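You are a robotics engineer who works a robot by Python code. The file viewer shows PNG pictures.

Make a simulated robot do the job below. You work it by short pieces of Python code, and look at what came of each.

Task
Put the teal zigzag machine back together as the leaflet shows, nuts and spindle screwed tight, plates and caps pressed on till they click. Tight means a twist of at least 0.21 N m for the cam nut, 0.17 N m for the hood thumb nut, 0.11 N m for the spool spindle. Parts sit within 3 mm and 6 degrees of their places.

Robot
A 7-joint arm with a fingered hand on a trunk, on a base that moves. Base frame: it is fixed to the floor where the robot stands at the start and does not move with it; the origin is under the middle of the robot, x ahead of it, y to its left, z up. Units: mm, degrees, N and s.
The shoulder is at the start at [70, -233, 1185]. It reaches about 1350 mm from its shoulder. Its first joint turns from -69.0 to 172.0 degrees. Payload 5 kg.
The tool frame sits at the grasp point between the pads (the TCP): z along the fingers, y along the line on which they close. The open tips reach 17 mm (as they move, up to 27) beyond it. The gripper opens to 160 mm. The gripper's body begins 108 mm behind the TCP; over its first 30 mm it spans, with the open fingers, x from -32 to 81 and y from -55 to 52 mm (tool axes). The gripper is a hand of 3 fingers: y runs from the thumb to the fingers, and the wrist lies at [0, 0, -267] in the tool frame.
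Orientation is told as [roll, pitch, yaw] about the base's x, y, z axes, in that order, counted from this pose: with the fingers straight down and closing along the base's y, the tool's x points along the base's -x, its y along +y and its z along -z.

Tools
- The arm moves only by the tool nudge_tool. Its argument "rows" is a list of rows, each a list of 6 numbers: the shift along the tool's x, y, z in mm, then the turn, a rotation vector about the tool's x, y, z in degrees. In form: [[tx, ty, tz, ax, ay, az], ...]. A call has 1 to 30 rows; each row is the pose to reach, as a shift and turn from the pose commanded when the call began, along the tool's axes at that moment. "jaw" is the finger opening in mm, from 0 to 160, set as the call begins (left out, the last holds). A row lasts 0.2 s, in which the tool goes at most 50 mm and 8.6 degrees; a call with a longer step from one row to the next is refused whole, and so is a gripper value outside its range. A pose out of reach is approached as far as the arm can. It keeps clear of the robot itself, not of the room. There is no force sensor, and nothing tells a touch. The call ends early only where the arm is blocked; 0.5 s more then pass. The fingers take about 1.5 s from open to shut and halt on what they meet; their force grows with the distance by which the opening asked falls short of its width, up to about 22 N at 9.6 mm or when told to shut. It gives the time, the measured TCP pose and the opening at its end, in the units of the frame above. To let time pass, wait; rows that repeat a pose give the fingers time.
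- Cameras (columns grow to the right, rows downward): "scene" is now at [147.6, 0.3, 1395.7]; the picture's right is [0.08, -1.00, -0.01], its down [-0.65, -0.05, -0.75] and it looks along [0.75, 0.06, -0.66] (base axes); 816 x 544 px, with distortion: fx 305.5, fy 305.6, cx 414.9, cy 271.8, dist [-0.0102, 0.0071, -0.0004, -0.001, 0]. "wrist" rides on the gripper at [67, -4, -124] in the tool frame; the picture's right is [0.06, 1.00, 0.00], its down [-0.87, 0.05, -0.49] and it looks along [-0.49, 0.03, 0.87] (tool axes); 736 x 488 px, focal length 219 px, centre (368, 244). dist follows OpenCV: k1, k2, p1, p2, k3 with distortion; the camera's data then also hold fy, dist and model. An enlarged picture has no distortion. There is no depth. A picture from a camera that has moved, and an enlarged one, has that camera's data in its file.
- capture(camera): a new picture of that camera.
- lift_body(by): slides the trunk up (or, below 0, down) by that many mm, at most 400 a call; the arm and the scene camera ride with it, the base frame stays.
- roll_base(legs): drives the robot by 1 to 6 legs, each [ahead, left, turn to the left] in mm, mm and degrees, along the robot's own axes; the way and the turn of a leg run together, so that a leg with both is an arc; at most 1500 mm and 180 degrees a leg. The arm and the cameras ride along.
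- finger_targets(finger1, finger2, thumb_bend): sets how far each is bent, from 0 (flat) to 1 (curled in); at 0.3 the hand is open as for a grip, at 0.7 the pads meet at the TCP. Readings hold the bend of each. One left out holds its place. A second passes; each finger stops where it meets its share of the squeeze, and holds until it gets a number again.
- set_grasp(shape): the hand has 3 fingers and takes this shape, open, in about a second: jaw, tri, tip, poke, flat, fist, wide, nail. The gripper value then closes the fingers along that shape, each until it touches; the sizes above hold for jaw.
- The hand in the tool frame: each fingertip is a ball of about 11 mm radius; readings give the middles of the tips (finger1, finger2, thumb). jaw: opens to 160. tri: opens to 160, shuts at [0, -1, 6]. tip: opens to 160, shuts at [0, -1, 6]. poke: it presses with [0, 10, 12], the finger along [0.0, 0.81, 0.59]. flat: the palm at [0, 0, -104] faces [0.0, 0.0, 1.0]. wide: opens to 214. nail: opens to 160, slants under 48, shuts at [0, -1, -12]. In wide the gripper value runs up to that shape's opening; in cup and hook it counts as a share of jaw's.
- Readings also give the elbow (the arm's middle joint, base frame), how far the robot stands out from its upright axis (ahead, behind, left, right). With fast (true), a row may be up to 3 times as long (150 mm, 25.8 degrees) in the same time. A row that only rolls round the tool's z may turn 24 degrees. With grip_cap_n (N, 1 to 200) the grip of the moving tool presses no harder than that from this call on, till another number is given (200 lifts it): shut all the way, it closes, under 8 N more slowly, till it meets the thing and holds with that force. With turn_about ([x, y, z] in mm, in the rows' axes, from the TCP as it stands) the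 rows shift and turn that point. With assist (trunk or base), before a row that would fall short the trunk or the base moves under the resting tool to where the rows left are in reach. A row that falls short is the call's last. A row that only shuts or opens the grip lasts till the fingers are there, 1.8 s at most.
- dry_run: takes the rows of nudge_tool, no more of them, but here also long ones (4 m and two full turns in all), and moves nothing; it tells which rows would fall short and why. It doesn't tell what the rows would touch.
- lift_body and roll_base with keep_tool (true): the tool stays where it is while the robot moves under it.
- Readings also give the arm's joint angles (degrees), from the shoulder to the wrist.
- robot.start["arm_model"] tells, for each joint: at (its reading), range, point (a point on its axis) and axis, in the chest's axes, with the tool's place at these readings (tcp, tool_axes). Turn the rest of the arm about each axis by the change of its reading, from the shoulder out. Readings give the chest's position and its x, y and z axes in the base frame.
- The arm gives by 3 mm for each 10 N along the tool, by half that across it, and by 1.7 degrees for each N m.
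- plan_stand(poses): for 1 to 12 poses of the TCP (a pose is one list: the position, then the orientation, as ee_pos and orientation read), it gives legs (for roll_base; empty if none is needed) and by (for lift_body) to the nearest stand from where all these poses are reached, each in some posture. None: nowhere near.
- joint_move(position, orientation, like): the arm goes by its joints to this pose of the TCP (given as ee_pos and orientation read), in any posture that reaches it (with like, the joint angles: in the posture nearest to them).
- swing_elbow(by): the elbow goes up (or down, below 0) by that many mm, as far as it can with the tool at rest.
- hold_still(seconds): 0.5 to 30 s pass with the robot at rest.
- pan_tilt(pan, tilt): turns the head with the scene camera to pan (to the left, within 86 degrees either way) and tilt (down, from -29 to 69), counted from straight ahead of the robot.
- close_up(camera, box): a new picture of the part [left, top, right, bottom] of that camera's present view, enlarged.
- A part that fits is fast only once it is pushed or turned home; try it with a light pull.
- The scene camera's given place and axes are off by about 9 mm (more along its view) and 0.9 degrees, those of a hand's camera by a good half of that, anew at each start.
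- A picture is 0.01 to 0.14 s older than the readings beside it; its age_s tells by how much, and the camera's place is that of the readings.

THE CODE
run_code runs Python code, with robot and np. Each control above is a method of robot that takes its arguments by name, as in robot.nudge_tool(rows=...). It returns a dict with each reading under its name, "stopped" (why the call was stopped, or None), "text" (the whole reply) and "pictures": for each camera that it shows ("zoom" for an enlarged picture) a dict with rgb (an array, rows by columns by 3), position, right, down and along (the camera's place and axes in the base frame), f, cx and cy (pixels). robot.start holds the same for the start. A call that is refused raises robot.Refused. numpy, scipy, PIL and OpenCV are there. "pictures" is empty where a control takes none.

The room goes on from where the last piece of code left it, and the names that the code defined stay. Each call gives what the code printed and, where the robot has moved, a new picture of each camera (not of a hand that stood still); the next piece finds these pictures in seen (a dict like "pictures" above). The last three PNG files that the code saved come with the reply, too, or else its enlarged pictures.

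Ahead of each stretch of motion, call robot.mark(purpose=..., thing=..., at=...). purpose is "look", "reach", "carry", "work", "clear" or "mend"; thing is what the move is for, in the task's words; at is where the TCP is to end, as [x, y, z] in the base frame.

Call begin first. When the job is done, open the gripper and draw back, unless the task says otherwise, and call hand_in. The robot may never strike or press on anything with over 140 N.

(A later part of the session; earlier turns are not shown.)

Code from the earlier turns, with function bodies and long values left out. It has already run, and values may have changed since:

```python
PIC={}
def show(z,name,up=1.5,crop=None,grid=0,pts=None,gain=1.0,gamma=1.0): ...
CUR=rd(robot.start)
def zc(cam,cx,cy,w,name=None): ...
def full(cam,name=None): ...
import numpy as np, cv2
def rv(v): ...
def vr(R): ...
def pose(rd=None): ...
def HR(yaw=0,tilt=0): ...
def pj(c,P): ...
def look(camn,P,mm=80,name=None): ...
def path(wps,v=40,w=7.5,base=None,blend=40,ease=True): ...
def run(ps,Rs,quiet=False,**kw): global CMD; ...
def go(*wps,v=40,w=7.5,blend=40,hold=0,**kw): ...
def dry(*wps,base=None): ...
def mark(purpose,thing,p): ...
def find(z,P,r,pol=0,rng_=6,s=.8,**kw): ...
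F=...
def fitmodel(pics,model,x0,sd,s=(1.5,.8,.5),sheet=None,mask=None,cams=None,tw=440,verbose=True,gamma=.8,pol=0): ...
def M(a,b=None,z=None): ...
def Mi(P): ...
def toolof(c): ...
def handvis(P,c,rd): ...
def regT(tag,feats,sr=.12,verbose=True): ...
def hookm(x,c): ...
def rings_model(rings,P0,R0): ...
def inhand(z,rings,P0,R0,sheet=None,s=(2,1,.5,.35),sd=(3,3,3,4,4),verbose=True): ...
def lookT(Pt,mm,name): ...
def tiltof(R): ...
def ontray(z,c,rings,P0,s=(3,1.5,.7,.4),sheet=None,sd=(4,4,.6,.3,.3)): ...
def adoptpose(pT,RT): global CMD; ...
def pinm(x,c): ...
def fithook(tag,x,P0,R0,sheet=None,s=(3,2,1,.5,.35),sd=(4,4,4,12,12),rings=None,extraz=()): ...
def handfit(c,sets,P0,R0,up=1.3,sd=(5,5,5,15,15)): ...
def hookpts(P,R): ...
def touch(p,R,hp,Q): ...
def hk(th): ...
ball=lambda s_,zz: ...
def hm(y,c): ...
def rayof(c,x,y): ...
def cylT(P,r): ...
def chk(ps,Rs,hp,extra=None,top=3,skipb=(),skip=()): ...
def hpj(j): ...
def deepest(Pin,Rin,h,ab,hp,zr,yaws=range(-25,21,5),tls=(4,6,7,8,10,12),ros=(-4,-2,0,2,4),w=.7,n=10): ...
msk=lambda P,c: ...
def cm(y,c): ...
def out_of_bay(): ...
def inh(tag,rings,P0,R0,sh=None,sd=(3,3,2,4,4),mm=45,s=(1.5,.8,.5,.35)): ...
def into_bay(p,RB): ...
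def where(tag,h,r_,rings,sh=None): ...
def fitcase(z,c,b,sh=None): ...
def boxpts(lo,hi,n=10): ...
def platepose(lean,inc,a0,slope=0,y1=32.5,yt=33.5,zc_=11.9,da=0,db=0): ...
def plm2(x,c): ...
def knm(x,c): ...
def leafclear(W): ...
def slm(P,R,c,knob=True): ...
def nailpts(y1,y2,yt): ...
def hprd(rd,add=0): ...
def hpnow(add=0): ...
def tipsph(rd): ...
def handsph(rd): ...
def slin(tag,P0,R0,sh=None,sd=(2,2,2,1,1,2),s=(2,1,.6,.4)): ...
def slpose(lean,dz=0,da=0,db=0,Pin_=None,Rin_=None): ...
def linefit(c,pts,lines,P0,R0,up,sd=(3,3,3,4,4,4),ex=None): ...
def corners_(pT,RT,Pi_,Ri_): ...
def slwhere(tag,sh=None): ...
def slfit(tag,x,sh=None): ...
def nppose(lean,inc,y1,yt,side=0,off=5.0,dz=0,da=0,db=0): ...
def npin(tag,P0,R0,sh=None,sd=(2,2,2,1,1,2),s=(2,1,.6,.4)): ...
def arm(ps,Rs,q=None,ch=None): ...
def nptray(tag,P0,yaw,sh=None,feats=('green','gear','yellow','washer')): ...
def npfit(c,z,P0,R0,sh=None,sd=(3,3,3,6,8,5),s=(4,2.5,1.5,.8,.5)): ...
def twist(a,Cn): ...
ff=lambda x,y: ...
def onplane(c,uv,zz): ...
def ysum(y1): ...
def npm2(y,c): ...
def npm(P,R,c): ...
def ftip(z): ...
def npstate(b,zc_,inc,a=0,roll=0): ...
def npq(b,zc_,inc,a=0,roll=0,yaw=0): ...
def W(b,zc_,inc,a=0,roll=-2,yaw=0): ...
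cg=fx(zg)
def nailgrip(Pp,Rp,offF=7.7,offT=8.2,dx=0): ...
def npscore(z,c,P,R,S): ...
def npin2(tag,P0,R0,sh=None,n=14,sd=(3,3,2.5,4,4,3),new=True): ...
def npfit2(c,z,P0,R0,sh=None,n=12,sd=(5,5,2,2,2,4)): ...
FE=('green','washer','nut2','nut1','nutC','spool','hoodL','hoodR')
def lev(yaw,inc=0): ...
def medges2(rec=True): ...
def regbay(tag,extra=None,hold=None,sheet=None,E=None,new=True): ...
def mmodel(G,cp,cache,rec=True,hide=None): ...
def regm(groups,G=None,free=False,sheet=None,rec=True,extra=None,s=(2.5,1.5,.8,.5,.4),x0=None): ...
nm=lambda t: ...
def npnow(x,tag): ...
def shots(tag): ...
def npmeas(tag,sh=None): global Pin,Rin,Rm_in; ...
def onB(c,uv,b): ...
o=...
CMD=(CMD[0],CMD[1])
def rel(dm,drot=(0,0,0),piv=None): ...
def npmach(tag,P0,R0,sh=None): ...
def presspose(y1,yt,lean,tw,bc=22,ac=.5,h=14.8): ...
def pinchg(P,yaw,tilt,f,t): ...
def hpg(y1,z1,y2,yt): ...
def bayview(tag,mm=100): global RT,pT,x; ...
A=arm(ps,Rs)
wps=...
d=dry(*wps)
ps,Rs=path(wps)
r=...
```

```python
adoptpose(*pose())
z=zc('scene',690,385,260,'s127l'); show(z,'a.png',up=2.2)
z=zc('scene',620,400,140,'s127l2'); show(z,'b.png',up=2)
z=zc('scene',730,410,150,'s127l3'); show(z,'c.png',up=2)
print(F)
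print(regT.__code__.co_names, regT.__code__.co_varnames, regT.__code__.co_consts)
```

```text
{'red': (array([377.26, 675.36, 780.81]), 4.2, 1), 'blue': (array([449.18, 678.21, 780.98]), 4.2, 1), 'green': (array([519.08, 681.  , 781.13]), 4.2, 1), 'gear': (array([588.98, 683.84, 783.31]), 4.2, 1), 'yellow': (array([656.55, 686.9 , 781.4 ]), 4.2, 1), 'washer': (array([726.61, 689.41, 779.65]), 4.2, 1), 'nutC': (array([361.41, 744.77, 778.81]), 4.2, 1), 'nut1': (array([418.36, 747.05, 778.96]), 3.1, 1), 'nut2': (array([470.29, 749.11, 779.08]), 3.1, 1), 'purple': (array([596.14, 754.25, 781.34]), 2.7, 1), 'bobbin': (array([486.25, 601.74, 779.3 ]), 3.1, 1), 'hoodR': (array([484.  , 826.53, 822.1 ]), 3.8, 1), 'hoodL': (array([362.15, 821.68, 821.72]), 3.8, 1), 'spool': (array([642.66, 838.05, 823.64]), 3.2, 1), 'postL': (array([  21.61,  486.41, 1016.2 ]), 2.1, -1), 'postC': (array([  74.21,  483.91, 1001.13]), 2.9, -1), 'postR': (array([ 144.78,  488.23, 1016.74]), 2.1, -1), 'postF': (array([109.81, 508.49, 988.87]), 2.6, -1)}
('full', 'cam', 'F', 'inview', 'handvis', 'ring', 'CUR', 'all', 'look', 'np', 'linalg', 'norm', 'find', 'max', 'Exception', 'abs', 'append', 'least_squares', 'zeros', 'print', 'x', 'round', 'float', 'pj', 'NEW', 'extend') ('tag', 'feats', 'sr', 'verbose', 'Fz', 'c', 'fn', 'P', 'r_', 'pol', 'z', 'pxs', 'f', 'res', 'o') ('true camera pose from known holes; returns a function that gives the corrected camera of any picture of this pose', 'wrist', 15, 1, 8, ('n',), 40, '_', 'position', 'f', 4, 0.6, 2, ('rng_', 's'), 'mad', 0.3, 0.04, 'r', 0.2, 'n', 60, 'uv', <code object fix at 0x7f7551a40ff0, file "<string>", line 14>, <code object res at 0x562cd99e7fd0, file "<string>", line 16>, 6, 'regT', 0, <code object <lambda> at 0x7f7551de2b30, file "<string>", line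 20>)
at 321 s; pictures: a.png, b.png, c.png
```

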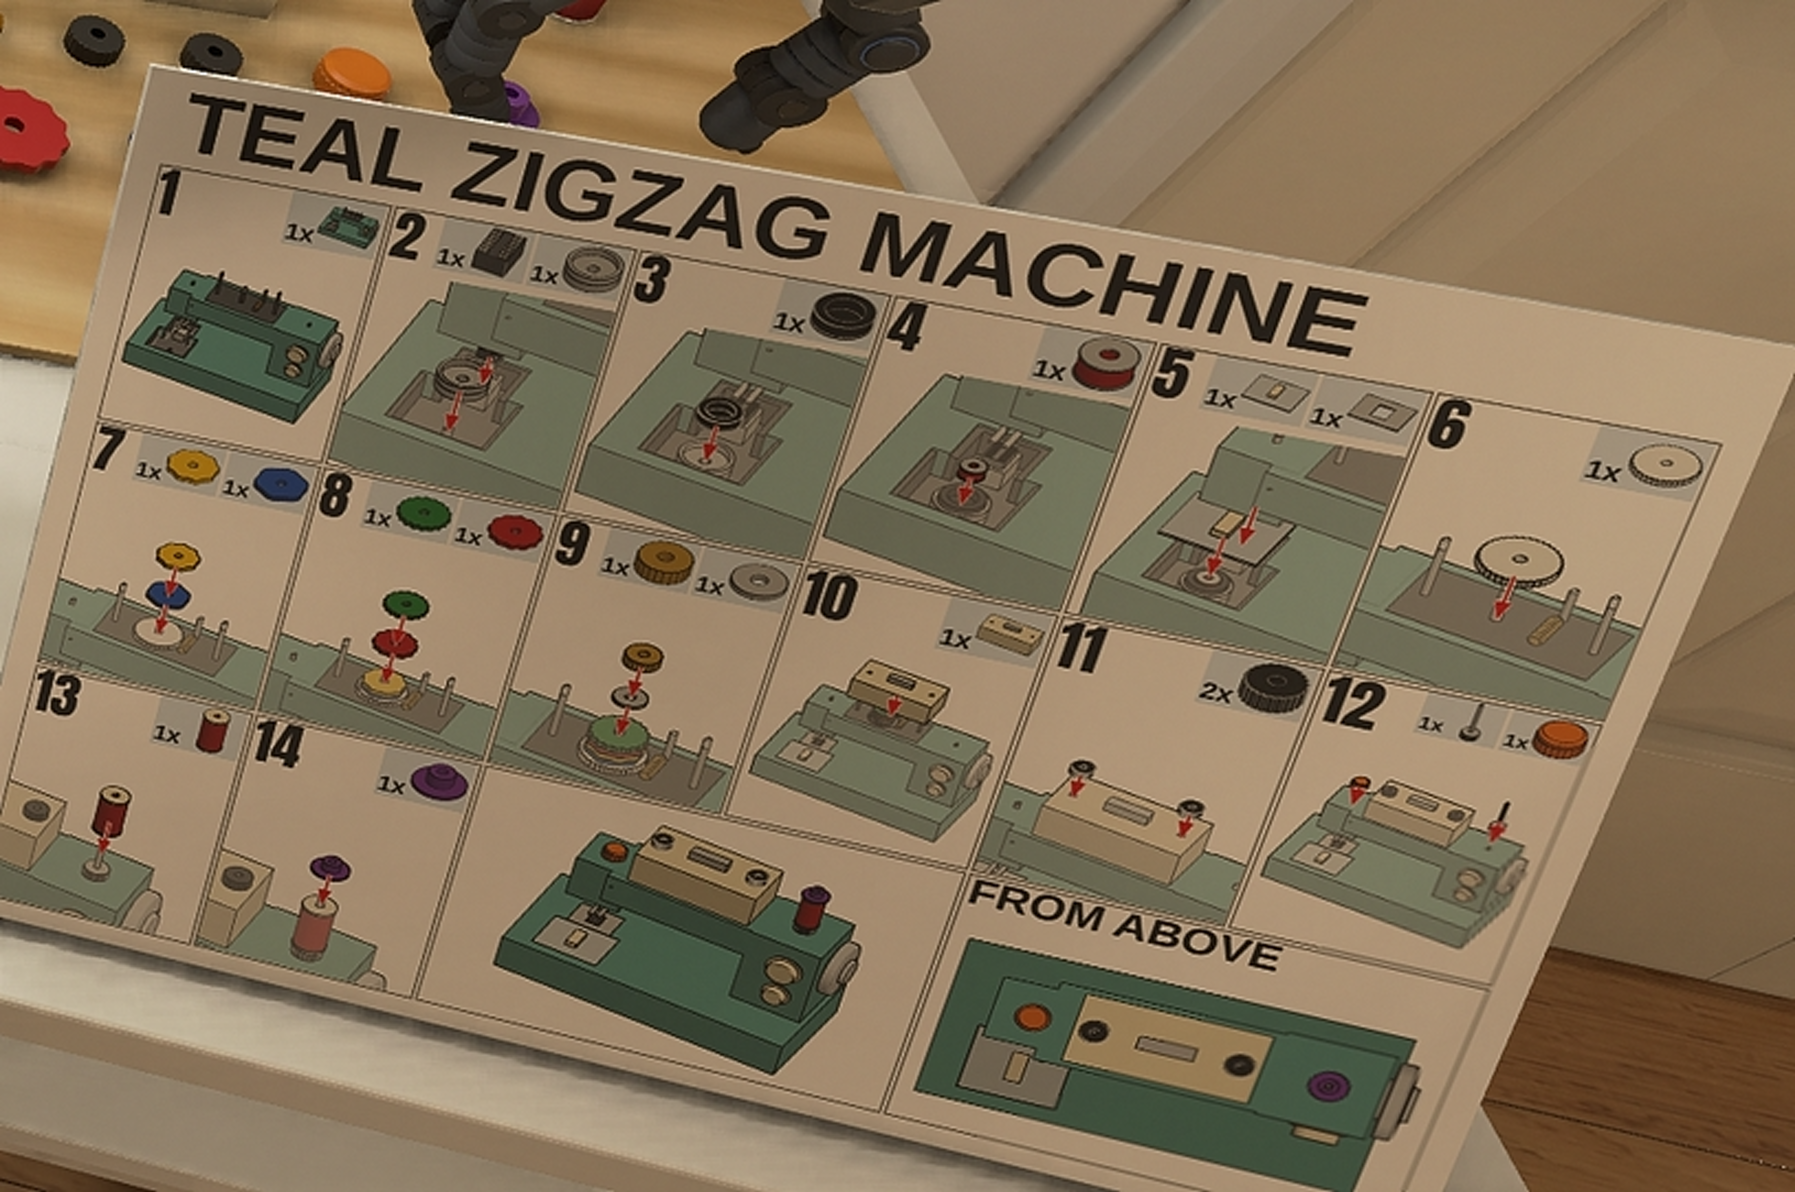

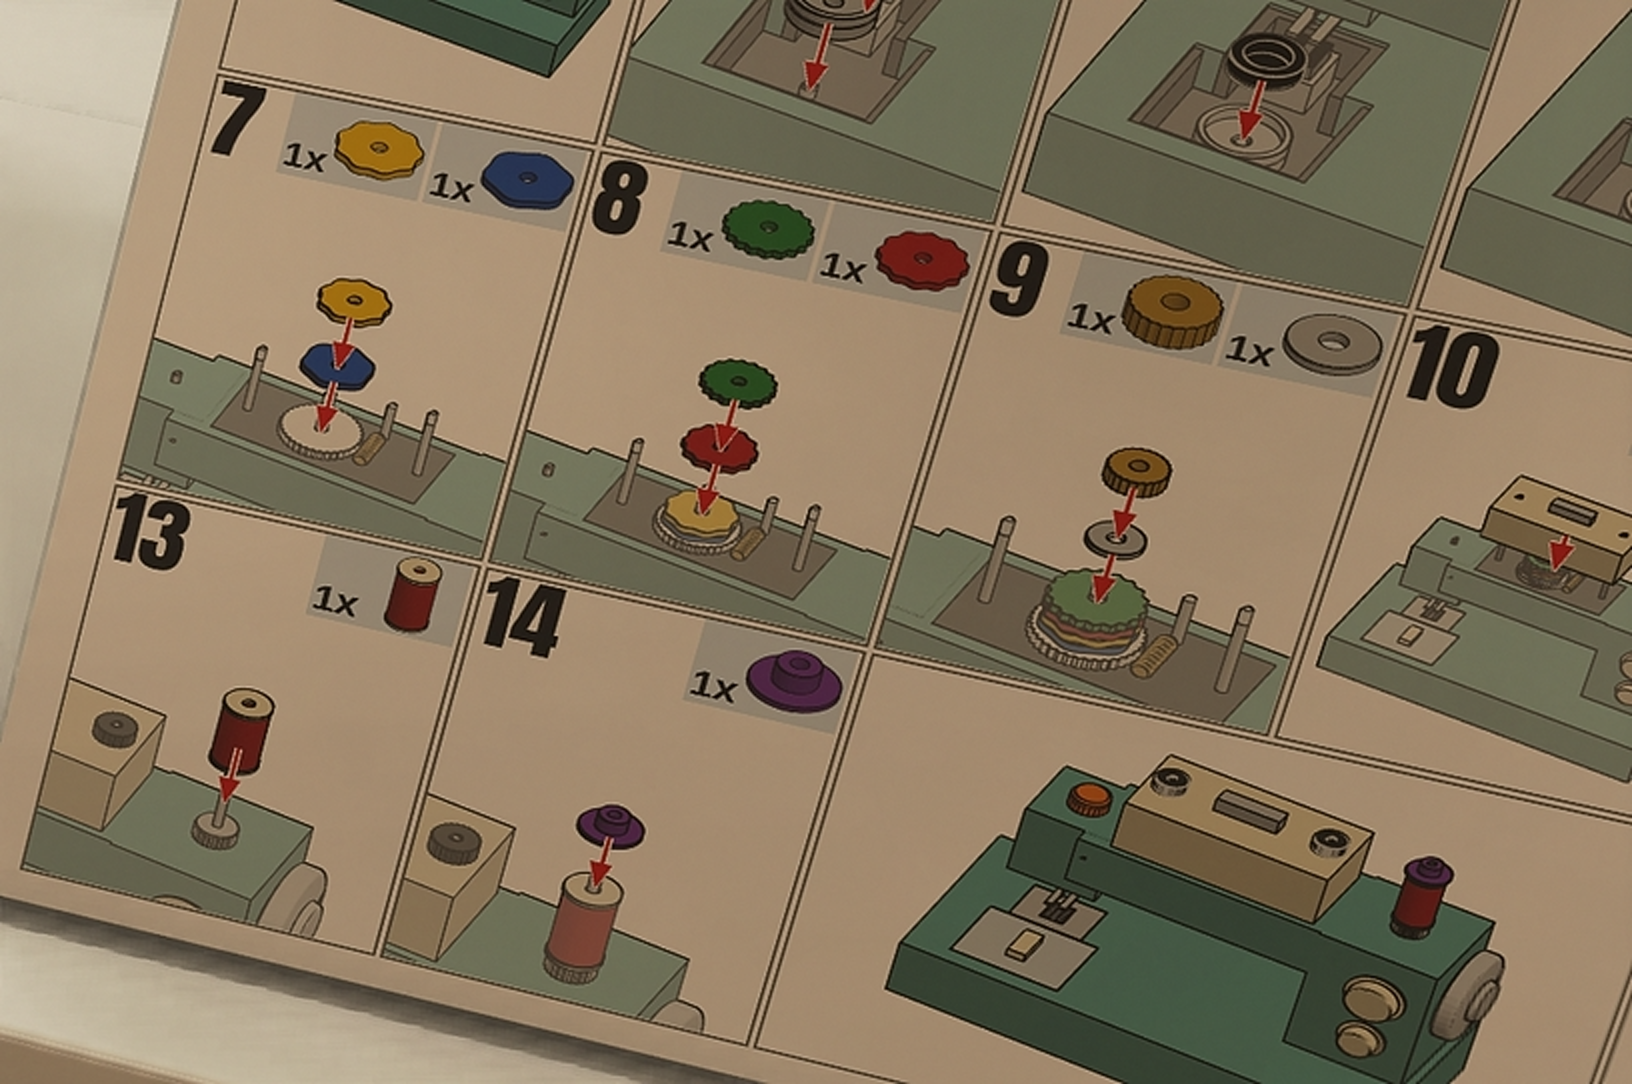

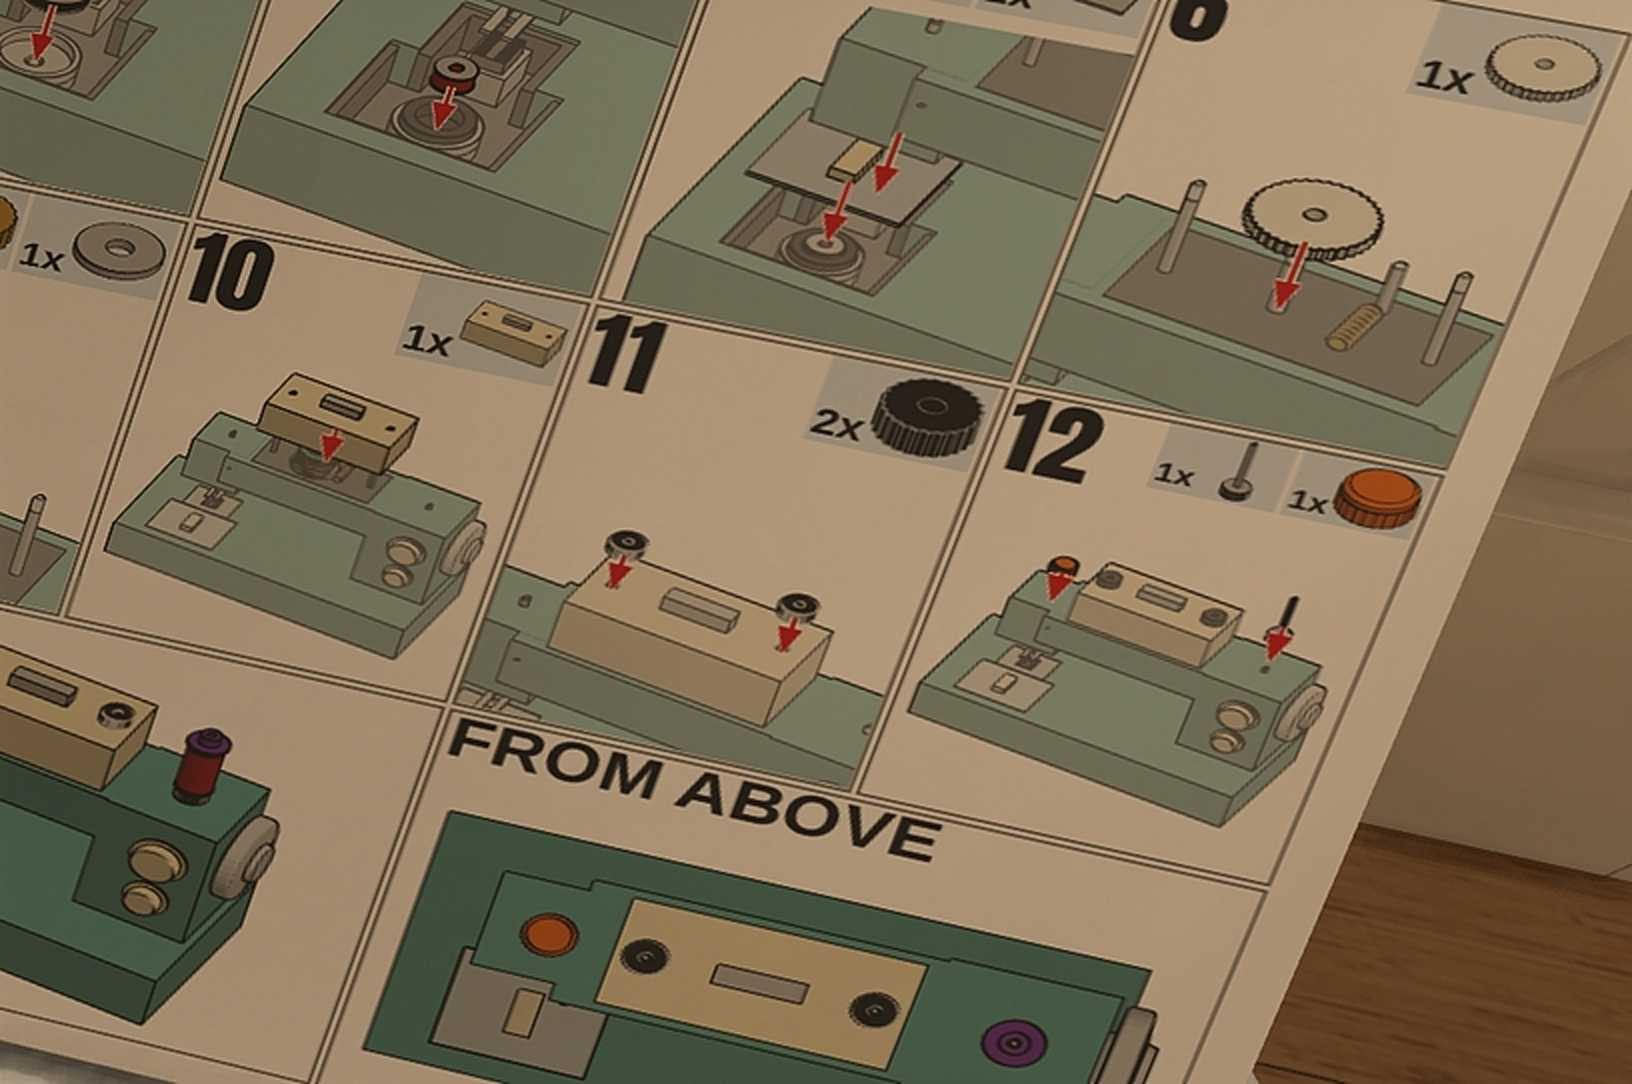

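```python
fx=regT('w127',FE)
c=fx(PIC['w127']) if 'w127' in PIC else None
print(type(c), c.keys() if hasattr(c,'keys') else c)
pt,Rt=toolof(c); print(pt,tiltof(Rt), vr(Rt@HR(3,0).T))
zg=lookT([594,720,780],100,'w127g'); show(zg,'a.png',up=1.5)
zy=lookT([660,675,778],90,'w127y'); show(zy,'b.png',up=1.5)
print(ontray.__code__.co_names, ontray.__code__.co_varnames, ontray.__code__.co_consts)
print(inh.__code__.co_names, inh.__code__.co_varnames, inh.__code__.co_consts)
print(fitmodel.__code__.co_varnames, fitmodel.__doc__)
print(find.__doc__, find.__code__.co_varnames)
```

```text
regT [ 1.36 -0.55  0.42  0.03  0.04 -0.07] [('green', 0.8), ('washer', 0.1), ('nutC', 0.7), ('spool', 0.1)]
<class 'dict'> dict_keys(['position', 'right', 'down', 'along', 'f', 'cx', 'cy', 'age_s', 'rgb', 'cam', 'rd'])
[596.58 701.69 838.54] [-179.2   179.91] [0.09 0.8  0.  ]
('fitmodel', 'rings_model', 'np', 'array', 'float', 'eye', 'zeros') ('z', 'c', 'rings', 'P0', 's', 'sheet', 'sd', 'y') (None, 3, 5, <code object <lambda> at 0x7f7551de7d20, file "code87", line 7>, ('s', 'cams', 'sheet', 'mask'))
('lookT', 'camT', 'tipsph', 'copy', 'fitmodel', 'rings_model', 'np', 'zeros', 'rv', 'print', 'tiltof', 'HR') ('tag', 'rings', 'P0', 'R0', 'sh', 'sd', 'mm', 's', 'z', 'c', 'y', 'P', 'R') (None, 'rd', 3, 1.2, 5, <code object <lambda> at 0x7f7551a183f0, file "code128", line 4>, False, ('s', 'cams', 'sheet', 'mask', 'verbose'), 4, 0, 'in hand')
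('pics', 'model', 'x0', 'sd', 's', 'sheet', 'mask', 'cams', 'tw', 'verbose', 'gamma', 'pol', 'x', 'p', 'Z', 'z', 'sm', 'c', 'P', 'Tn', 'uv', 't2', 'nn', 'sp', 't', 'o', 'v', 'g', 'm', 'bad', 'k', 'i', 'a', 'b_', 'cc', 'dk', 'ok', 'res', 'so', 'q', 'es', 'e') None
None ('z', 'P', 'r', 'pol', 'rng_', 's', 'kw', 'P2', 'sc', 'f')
at 321 s; pictures: a.png, b.png
```

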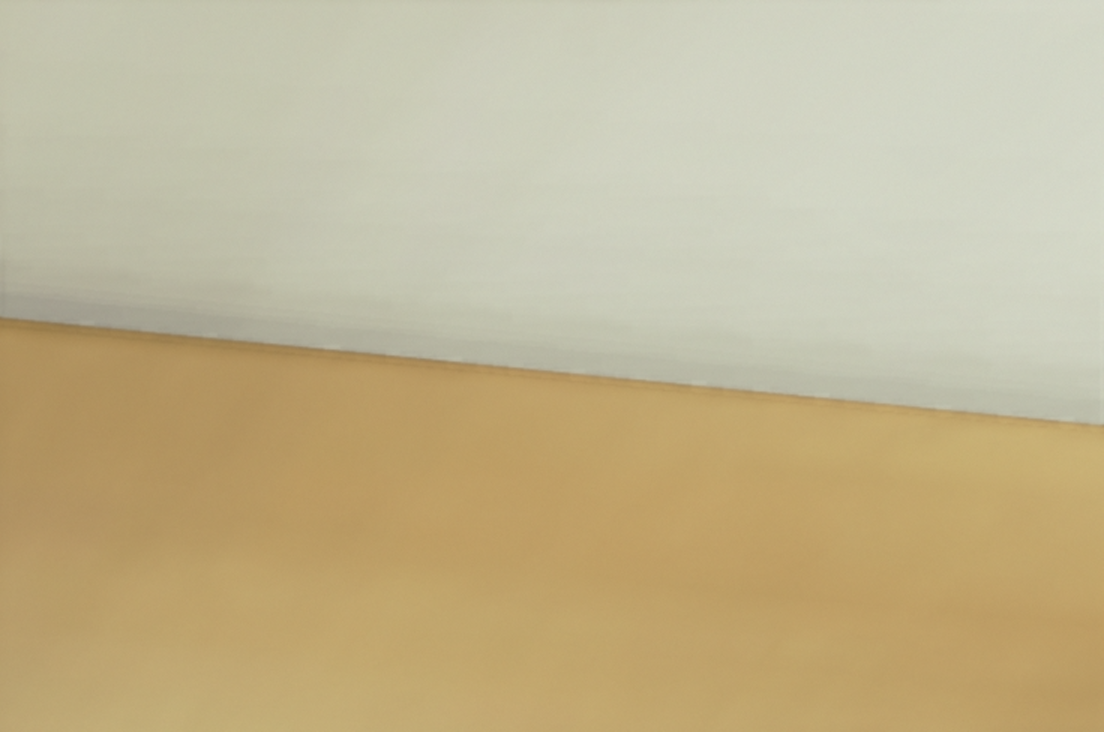

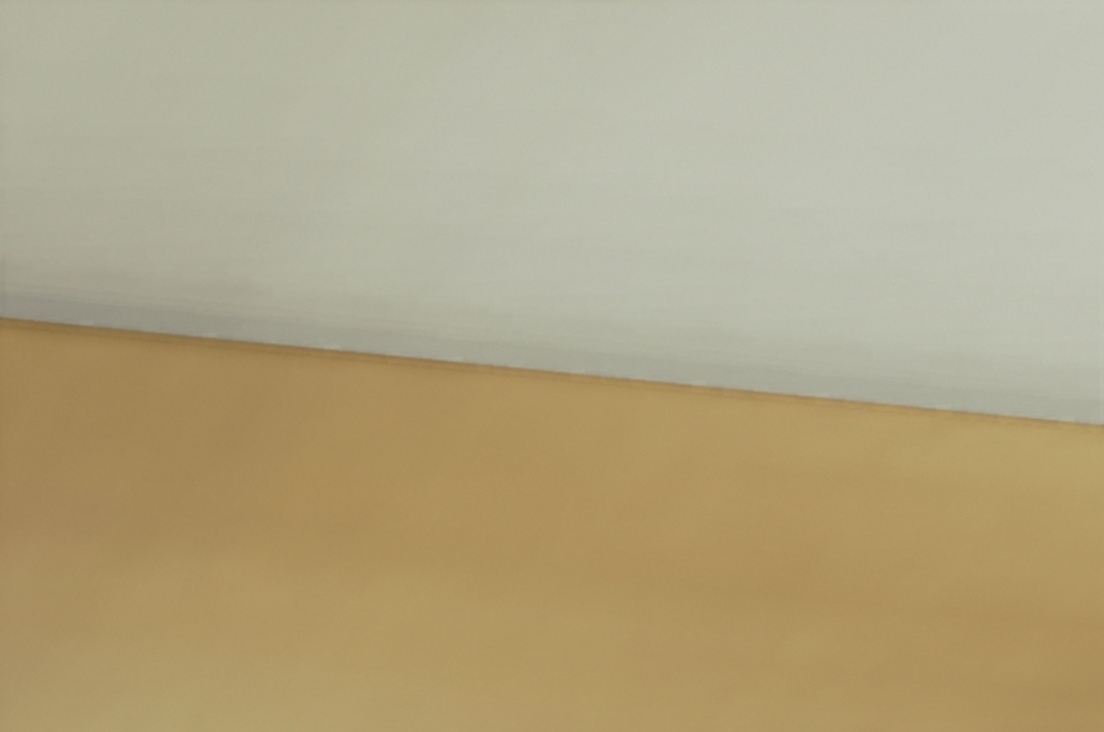

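```python
zg=look('wrist',np.array([594,720,780.]),100,'w127g'); show(zg,'a.png',up=2,grid=50)
zy=look('wrist',np.array([660,675,778.]),90,'w127y'); show(zy,'b.png',up=2,grid=50)
```

```text
at 321 s; pictures: a.png, b.png
```

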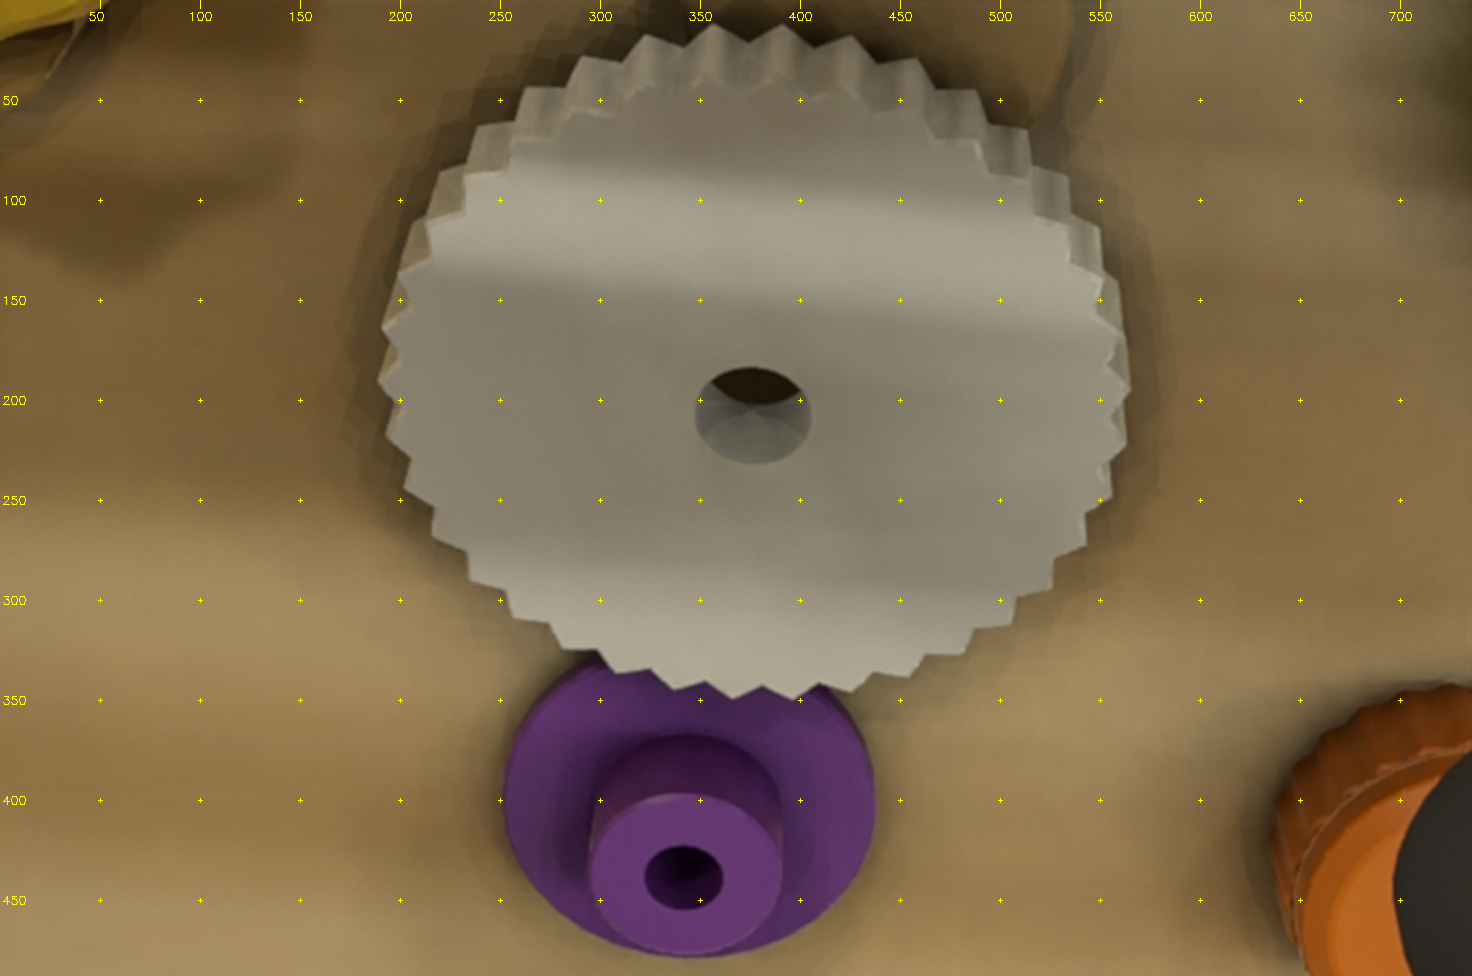

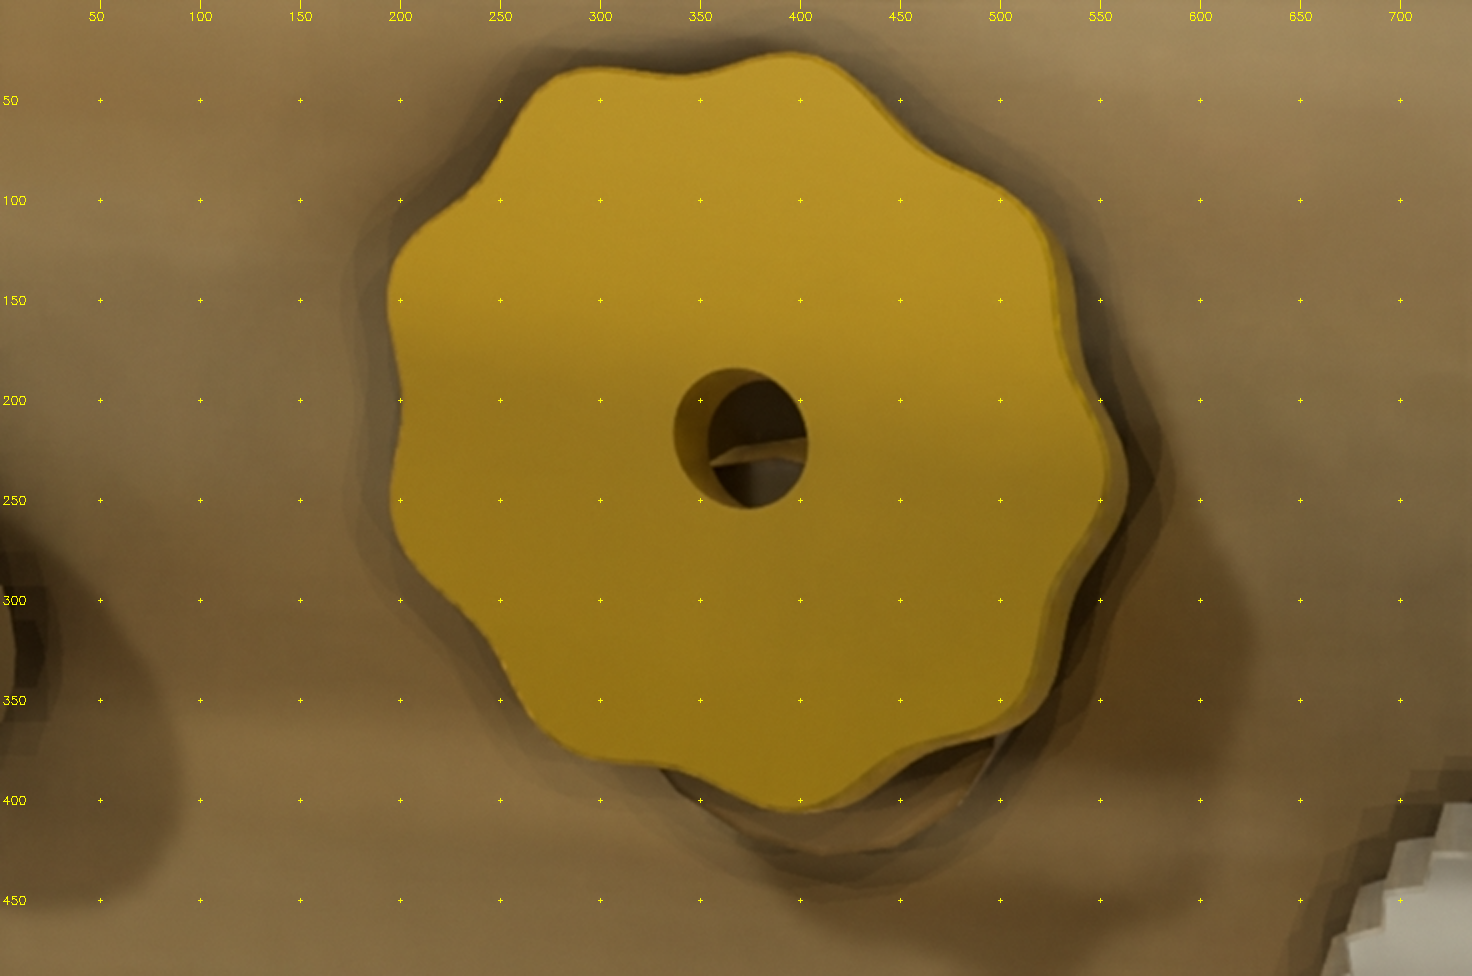

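```python
from scipy.optimize import least_squares
m=rings_model([(4.2,0,'a')],np.array([594,713,780.]),np.eye(3))
o=m(np.zeros(5)); print(type(o),[np.shape(a) for a in o])
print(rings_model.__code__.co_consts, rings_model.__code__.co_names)
cg=fx(zg)
tips=np.array([(382,328),(378,381),(386,435),(404,488),(432,537),(470,581),(513,618),(562,648),(617,673),(674,690),(733,699),(793,699),(851,692),(908,677),(963,653),(1010,624),(1051,587),(1086,545)])/2.
def gm(x,N,k):
    R=rv(np.array([x[3],x[4],0.])); th=np.radians(x[5]-k*360/N)
    return x[:3]+(R@np.c_[x[6]*np.cos(th),x[6]*np.sin(th),0*th].T).T
for N in (34,36,38,40):
    def res(x):
        return np.r_[(pj(cg,gm(x,N,-np.arange(len(tips))))-tips).ravel(), (pj(cg,x[None,:3])[0]-np.array([376.5,207.5]))*2,(x[6]-28)*3]
    s=least_squares(res,[594,713,780,-10,0,-15,28]); print(N,s.x,np.sqrt(np.mean(s.fun**2)))
```

```text
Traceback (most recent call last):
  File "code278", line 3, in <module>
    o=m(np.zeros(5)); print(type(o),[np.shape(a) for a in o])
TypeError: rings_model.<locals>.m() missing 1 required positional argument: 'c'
at 321 s; pictures: none, as the robot has not moved
```

```python
cg=fx(zg)
o=m(np.zeros(5),cg); print(type(o),[np.shape(a) for a in o])
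tips=np.array([(382,328),(378,381),(386,435),(404,488),(432,537),(470,581),(513,618),(562,648),(617,673),(674,690),(733,699),(793,699),(851,692),(908,677),(963,653),(1010,624),(1051,587),(1086,545)])/2.
def gm(x,N,k):
    R=rv(np.array([x[3],x[4],0.])); th=np.radians(x[5]-k*360/N)
    return x[:3]+(R@np.c_[x[6]*np.cos(th),x[6]*np.sin(th),0*th].T).T
for N in (34,36,38,40):
    def res(x):
        return np.r_[(pj(cg,gm(x,N,-np.arange(len(tips))))-tips).ravel(), (pj(cg,x[None,:3])[0]-np.array([376.5,207.5]))*2,(x[6]-28)*3]
    s=least_squares(res,[594,713,780,-10,0,-15,28]); print(N,s.x,np.sqrt(np.mean(s.fun**2)))
```

```text
<class 'list'> [(2, 28, 3)]
34 [594.87 717.12 774.77  -9.97   1.35 -12.94  28.  ] 3.320976861637729
36 [594.7  713.6  779.77  -9.44   1.31  -7.98  28.  ] 0.3912446816693317
38 [594.62 710.25 784.95  -9.9    1.75  -3.4   28.  ] 3.3481132681637535
40 [594.61 707.07 790.33 -11.21   2.49   0.84  28.  ] 6.2204742703439475
at 321 s; pictures: none, as the robot has not moved
```

```python
adoptpose(pt,Rt)
Rg=HR(-4,0)
Pg=np.array([594.7,713.1,781.0])
tg=Pg-Rg@np.array([0,1.2,0]); tg[2]=787.3
mark('reach','white gear',tg)
r=go((tg+[0,0,22],Rg),(tg+[0,0,3],Rg),v=14,blend=10,jaw=64)
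fx=regT('w128',FE); c=fx(PIC['w128']); pt,Rt=toolof(c); print(pt,vr(Rt@Rg.T), pt-tg)
z=lookT([0,0,10],120,'w128g'); show(z,'a.png',up=2)
```

```text
t 322.5 stop None T [595.22 713.51 790.7 ] ori [0.4, 0.2, 27.4] w 64.6 tips [[14.9, 42.8, 7.8], [-14.9, 42.7, 7.6], [-0.4, -44.6, 5.1]] q [98.0, 55.7, -122.1, 78.5, -65.7, 9.4, 37.5] elb [ 736.12  340.23 1323.5 ]
  err [-0.67  0.49  0.4 ] [-0.17  0.41 -0.2 ]
regT [ 0.95 -1.05 -0.58 -0.06  0.09  0.09] [('green', 1.5), ('washer', 0.3), ('nut1', 0.7), ('nutC', 0.8), ('spool', 0.3), ('hoodL', 0.8)]
[595.94 713.7  790.31] [-0.16  0.33 -0.08] [0.04 0.68 3.01]
at 322 s; pictures: scene, wrist, a.png
```

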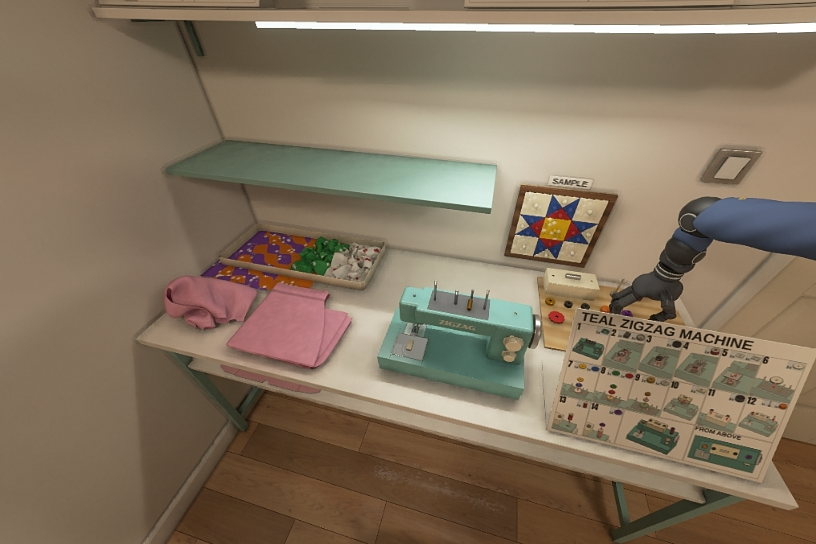

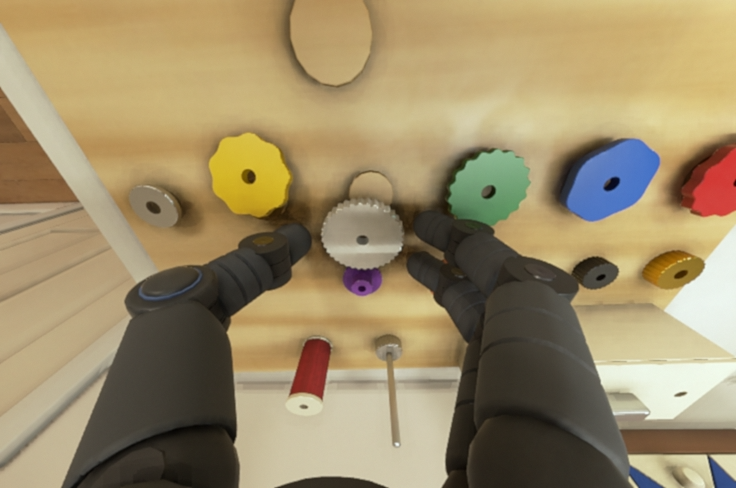

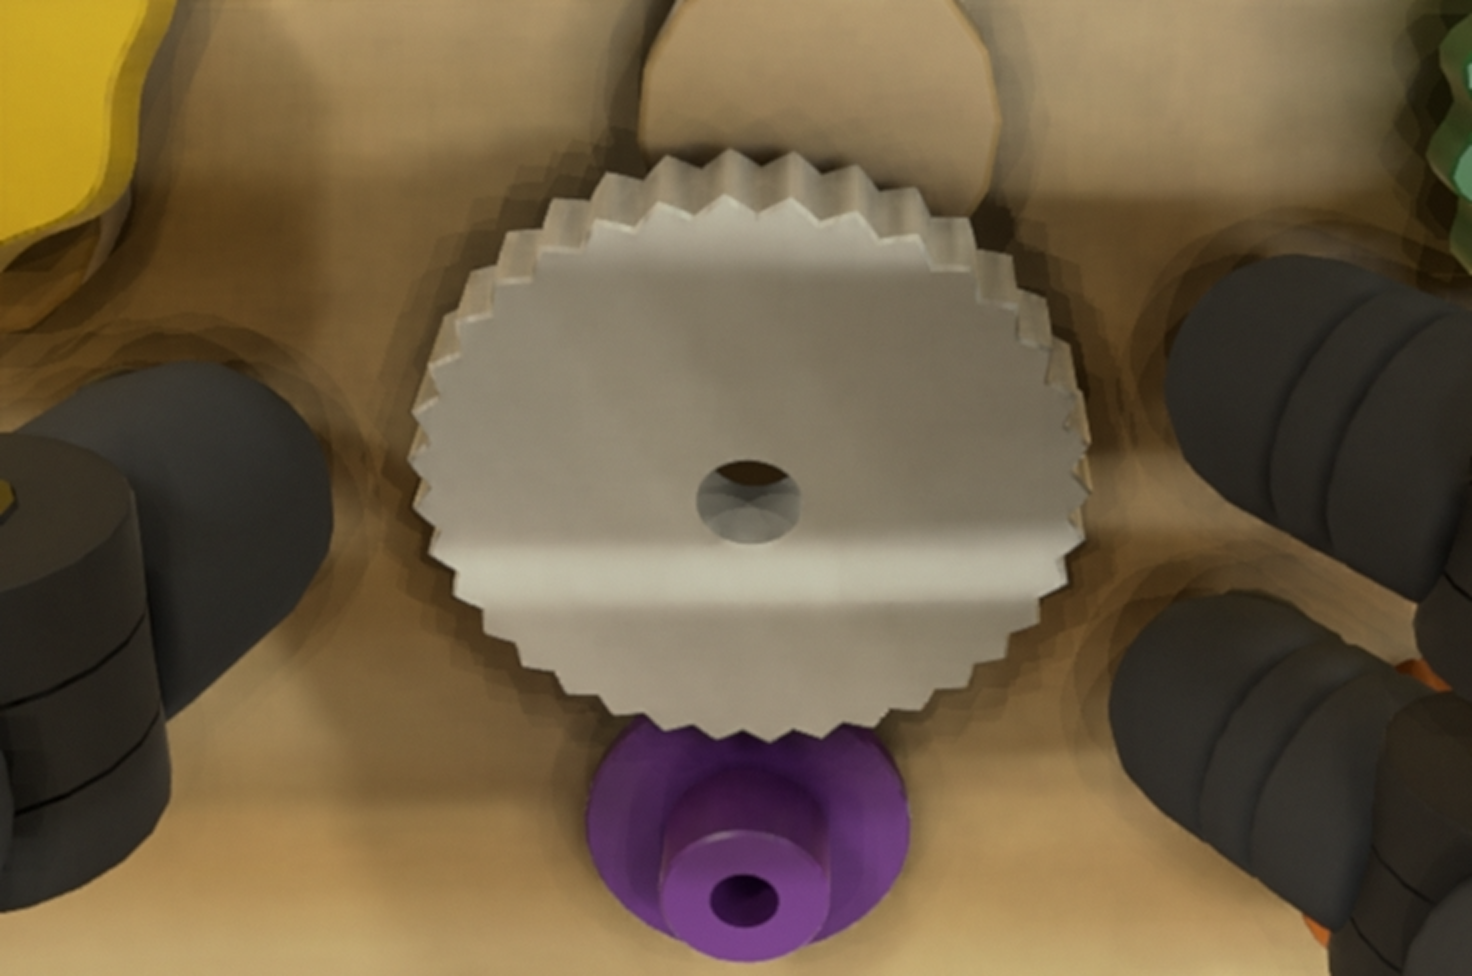

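```python
print(z['rd']['fingertips'] if 'rd' in z else None, CUR['fingertips'])
r=robot.capture(camera='wrist'); print(r.get('fingertips'), r.get('ee_pos'), r.get('gripper_width'))
c2=fx(z)
# top-face tips in second view, all round
t2=np.array([(725,196),(790,199),(856,212),(918,236),(971,270),(1018,309),(1052,352),(1076,399),(1087,448),(1086,497),(1084,541),(1066,585),(1039,623),(1007,657),(969,687),(923,709),(874,727),(822,738),(770,742),(717,739),(664,731),(615,715),(567,694),(522,666),(484,633),(454,596),(429,554),(415,507),(412,459),(416,413),(431,366),(456,322),(493,283),(540,249),(594,220),(658,203)])/2.
def res(x):
    out=[(pj(cg,gm(x,36,-np.arange(len(tips))))-tips).ravel(), (pj(cg,x[None,:3])[0]-np.array([376.5,207.5]))*2]
    P=pj(c2,gm(x,36,np.arange(36)))
    d=np.linalg.norm(P[:,None]-t2[None],axis=2); j=d.argmin(0)
    out.append((P[j]-t2).ravel()); out.append((pj(c2,x[None,:3])[0]-np.array([374.3,251.2]))*2)
    return np.concatenate(out)
s=least_squares(res,[594.7,713.6,779.8,-9.4,1.3,-8,28],loss='soft_l1'); print(s.x,np.sqrt(np.mean(s.fun**2)))
def res2(x):
    P=pj(c2,gm(x,36,np.arange(36)))
    d=np.linalg.norm(P[:,None]-t2[None],axis=2); j=d.argmin(0)
    return np.r_[(P[j]-t2).ravel(),(pj(c2,x[None,:3])[0]-np.array([374.3,251.2]))*2,(x[6]-28)*10]
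s2=least_squares(res2,s.x,loss='soft_l1'); print(s2.x,np.sqrt(np.mean(s2.fun**2)))
```

```text
[[14.9, 42.8, 7.8], [-14.9, 42.7, 7.6], [-0.4, -44.6, 5.1]] [[14.9, 42.8, 7.8], [-14.9, 42.7, 7.6], [-0.4, -44.6, 5.1]]
None None None
[594.71 713.22 780.66  -9.42   1.45  -8.02  27.84] 0.6164954302276466
[594.75 713.67 779.83  -9.35   1.55  -8.03  28.  ] 0.6670464415652954
at 322 s; pictures: none, as the robot has not moved
```

```python
adoptpose(pt,Rt)
Rg2=Rg@rv(np.array([-0.5,0,0]))
print('thumb dz',(Rg2@np.array([0,-44,5]))[2]-(Rg@np.array([0,-44,5]))[2])
tg=np.array([594.7,713.1,781.0])-Rg@np.array([0,1.2,0]); tg[2]=788.6
r=go((tg,Rg2),v=3,jaw=55,grip_cap_n=4,hold=1)
fx=regT('w129',FE); c=fx(PIC['w129']); pt,Rt=toolof(c); print(pt,vr(Rt@Rg.T), pt-tg)
print([ (pt+Rt@np.array(t)) for t in CUR['fingertips']])
z=lookT([0,0,10],120,'w129g'); show(z,'a.png',up=1.5)
```

```text
thumb dz -0.3837771772493088
t 323.3 stop None T [594.69 713.01 789.3 ] ori [0.4, 0.2, 27.4] w 55.6 tips [[15.4, 38.0, 5.8], [-14.9, 37.7, 5.9], [0.4, -38.8, 5.3]] q [98.0, 55.8, -122.0, 78.7, -65.6, 9.2, 37.6] elb [ 735.72  341.3  1321.5 ]
  err [-1.21 -0.    0.7 ] [-0.21 -0.09 -0.2 ]
regT [ 2.36 -1.35  0.94  0.02  0.06  0.01] [('green', 1.6), ('washer', 0.3), ('nut1', 0.8), ('nutC', 0.8), ('spool', 0.6), ('hoodL', 0.7)]
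[595.53 712.32 789.05] [-0.15  0.31 -0.09] [-0.36 -0.7   0.45]
[array([556.5 , 699.65, 783.5 ]), array([558.96, 729.85, 783.31]), array([634.18, 709.14, 783.55])]
at 323 s; pictures: scene, wrist, a.png
```

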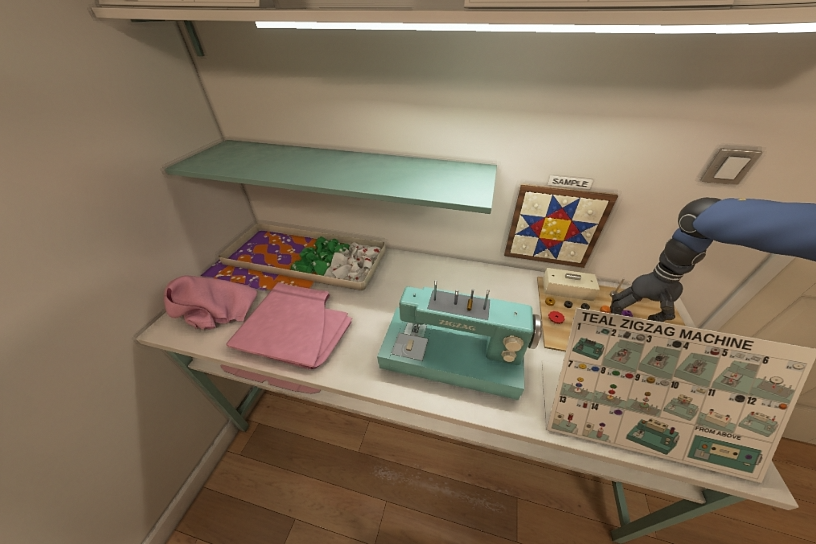

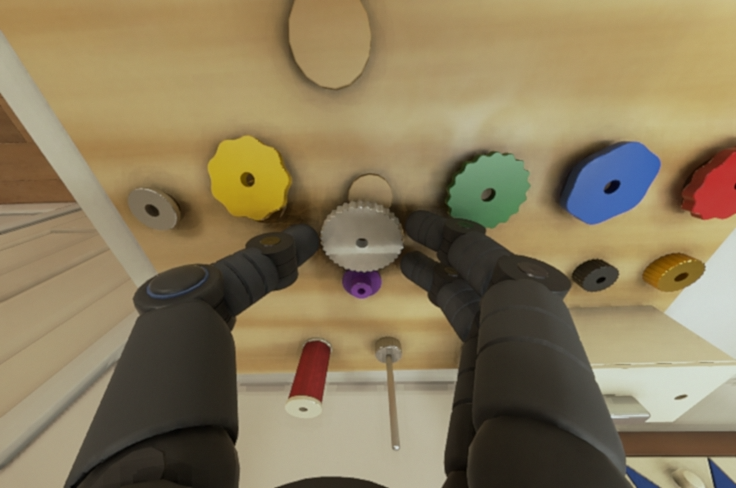

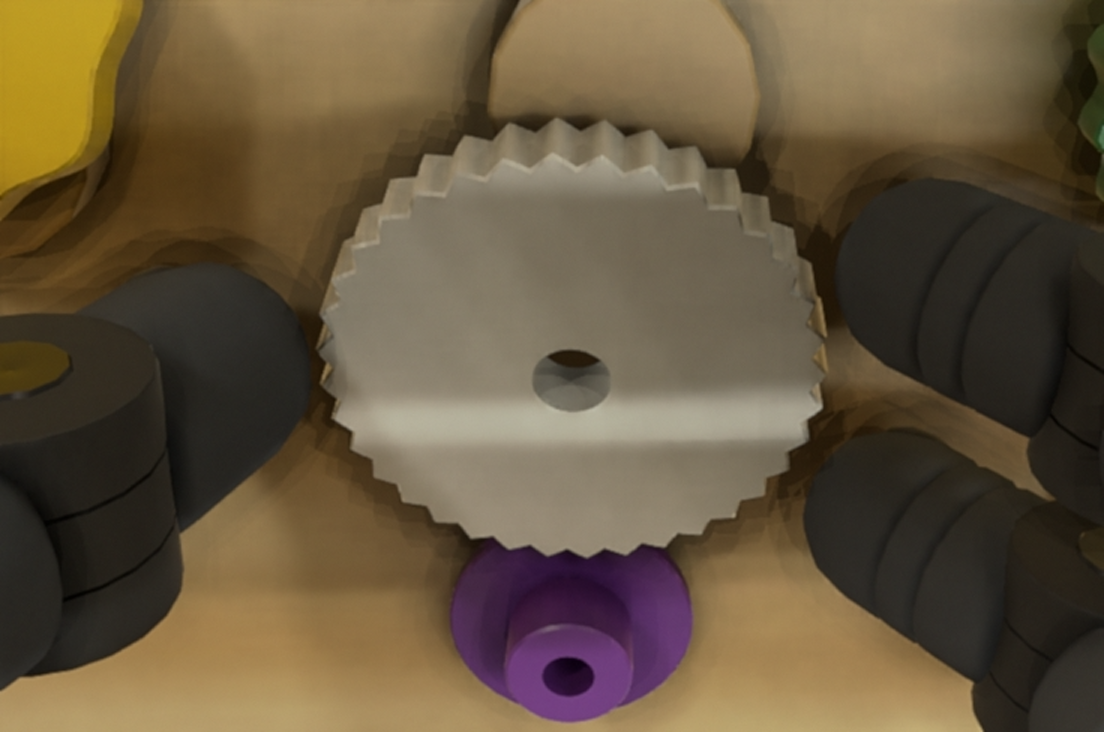

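```python
adoptpose(pt,Rt)
p1=pt+np.array([0.2,0.7,-1.7]); R1=Rt@rv(np.array([0.5,0,0]))
r=go((p1,R1),v=3)
r=go((p1,R1),hold=1,jaw=0,grip_cap_n=4)
fx=regT('w130',FE); c=fx(PIC['w130']); pt,Rt=toolof(c); print(pt,vr(Rt@Rg.T))
print([ (pt+Rt@np.array(t)) for t in CUR['fingertips']])
z=lookT([0,0,10],120,'w130g'); show(z,'a.png',up=1.5)
```

```text
t 323.8 stop None T [592.96 713.26 786.9 ] ori [-0.1, 0.1, 27.4] w 55.9 tips [[15.4, 38.0, 5.8], [-14.9, 37.7, 5.9], [-0.2, -39.8, 4.6]] q [97.8, 55.5, -122.1, 78.5, -65.6, 8.9, 37.7] elb [ 735.34  341.06 1319.9 ]
  err [-2.78  0.24 -0.45] [ 0.08  0.09 -0.11]
t 324.9 stop None T [593.13 713.15 786.8 ] ori [-0.1, 0.1, 27.4] w 49.4 tips [[15.5, 34.0, 6.7], [-14.8, 34.1, 5.2], [0.1, -35.5, 4.7]] q [97.8, 55.6, -122.1, 78.5, -65.6, 8.9, 37.7] elb [ 735.34  341.06 1319.9 ]
  err [-2.61  0.13 -0.55] [ 0.08  0.09 -0.11]
regT [ 1.26 -1.22  1.67  0.03  0.06  0.13] [('green', 1.7), ('washer', 0.4), ('nut1', 0.7), ('nutC', 0.7), ('spool', 0.6), ('hoodL', 0.7)]
[595.65 713.89 786.95] [-0.1  -0.09 -0.08]
[array([560.64, 700.84, 780.22]), array([562.69, 731.07, 781.67]), array([631.06, 711.25, 782.31])]
at 325 s; pictures: scene, wrist, a.png
```

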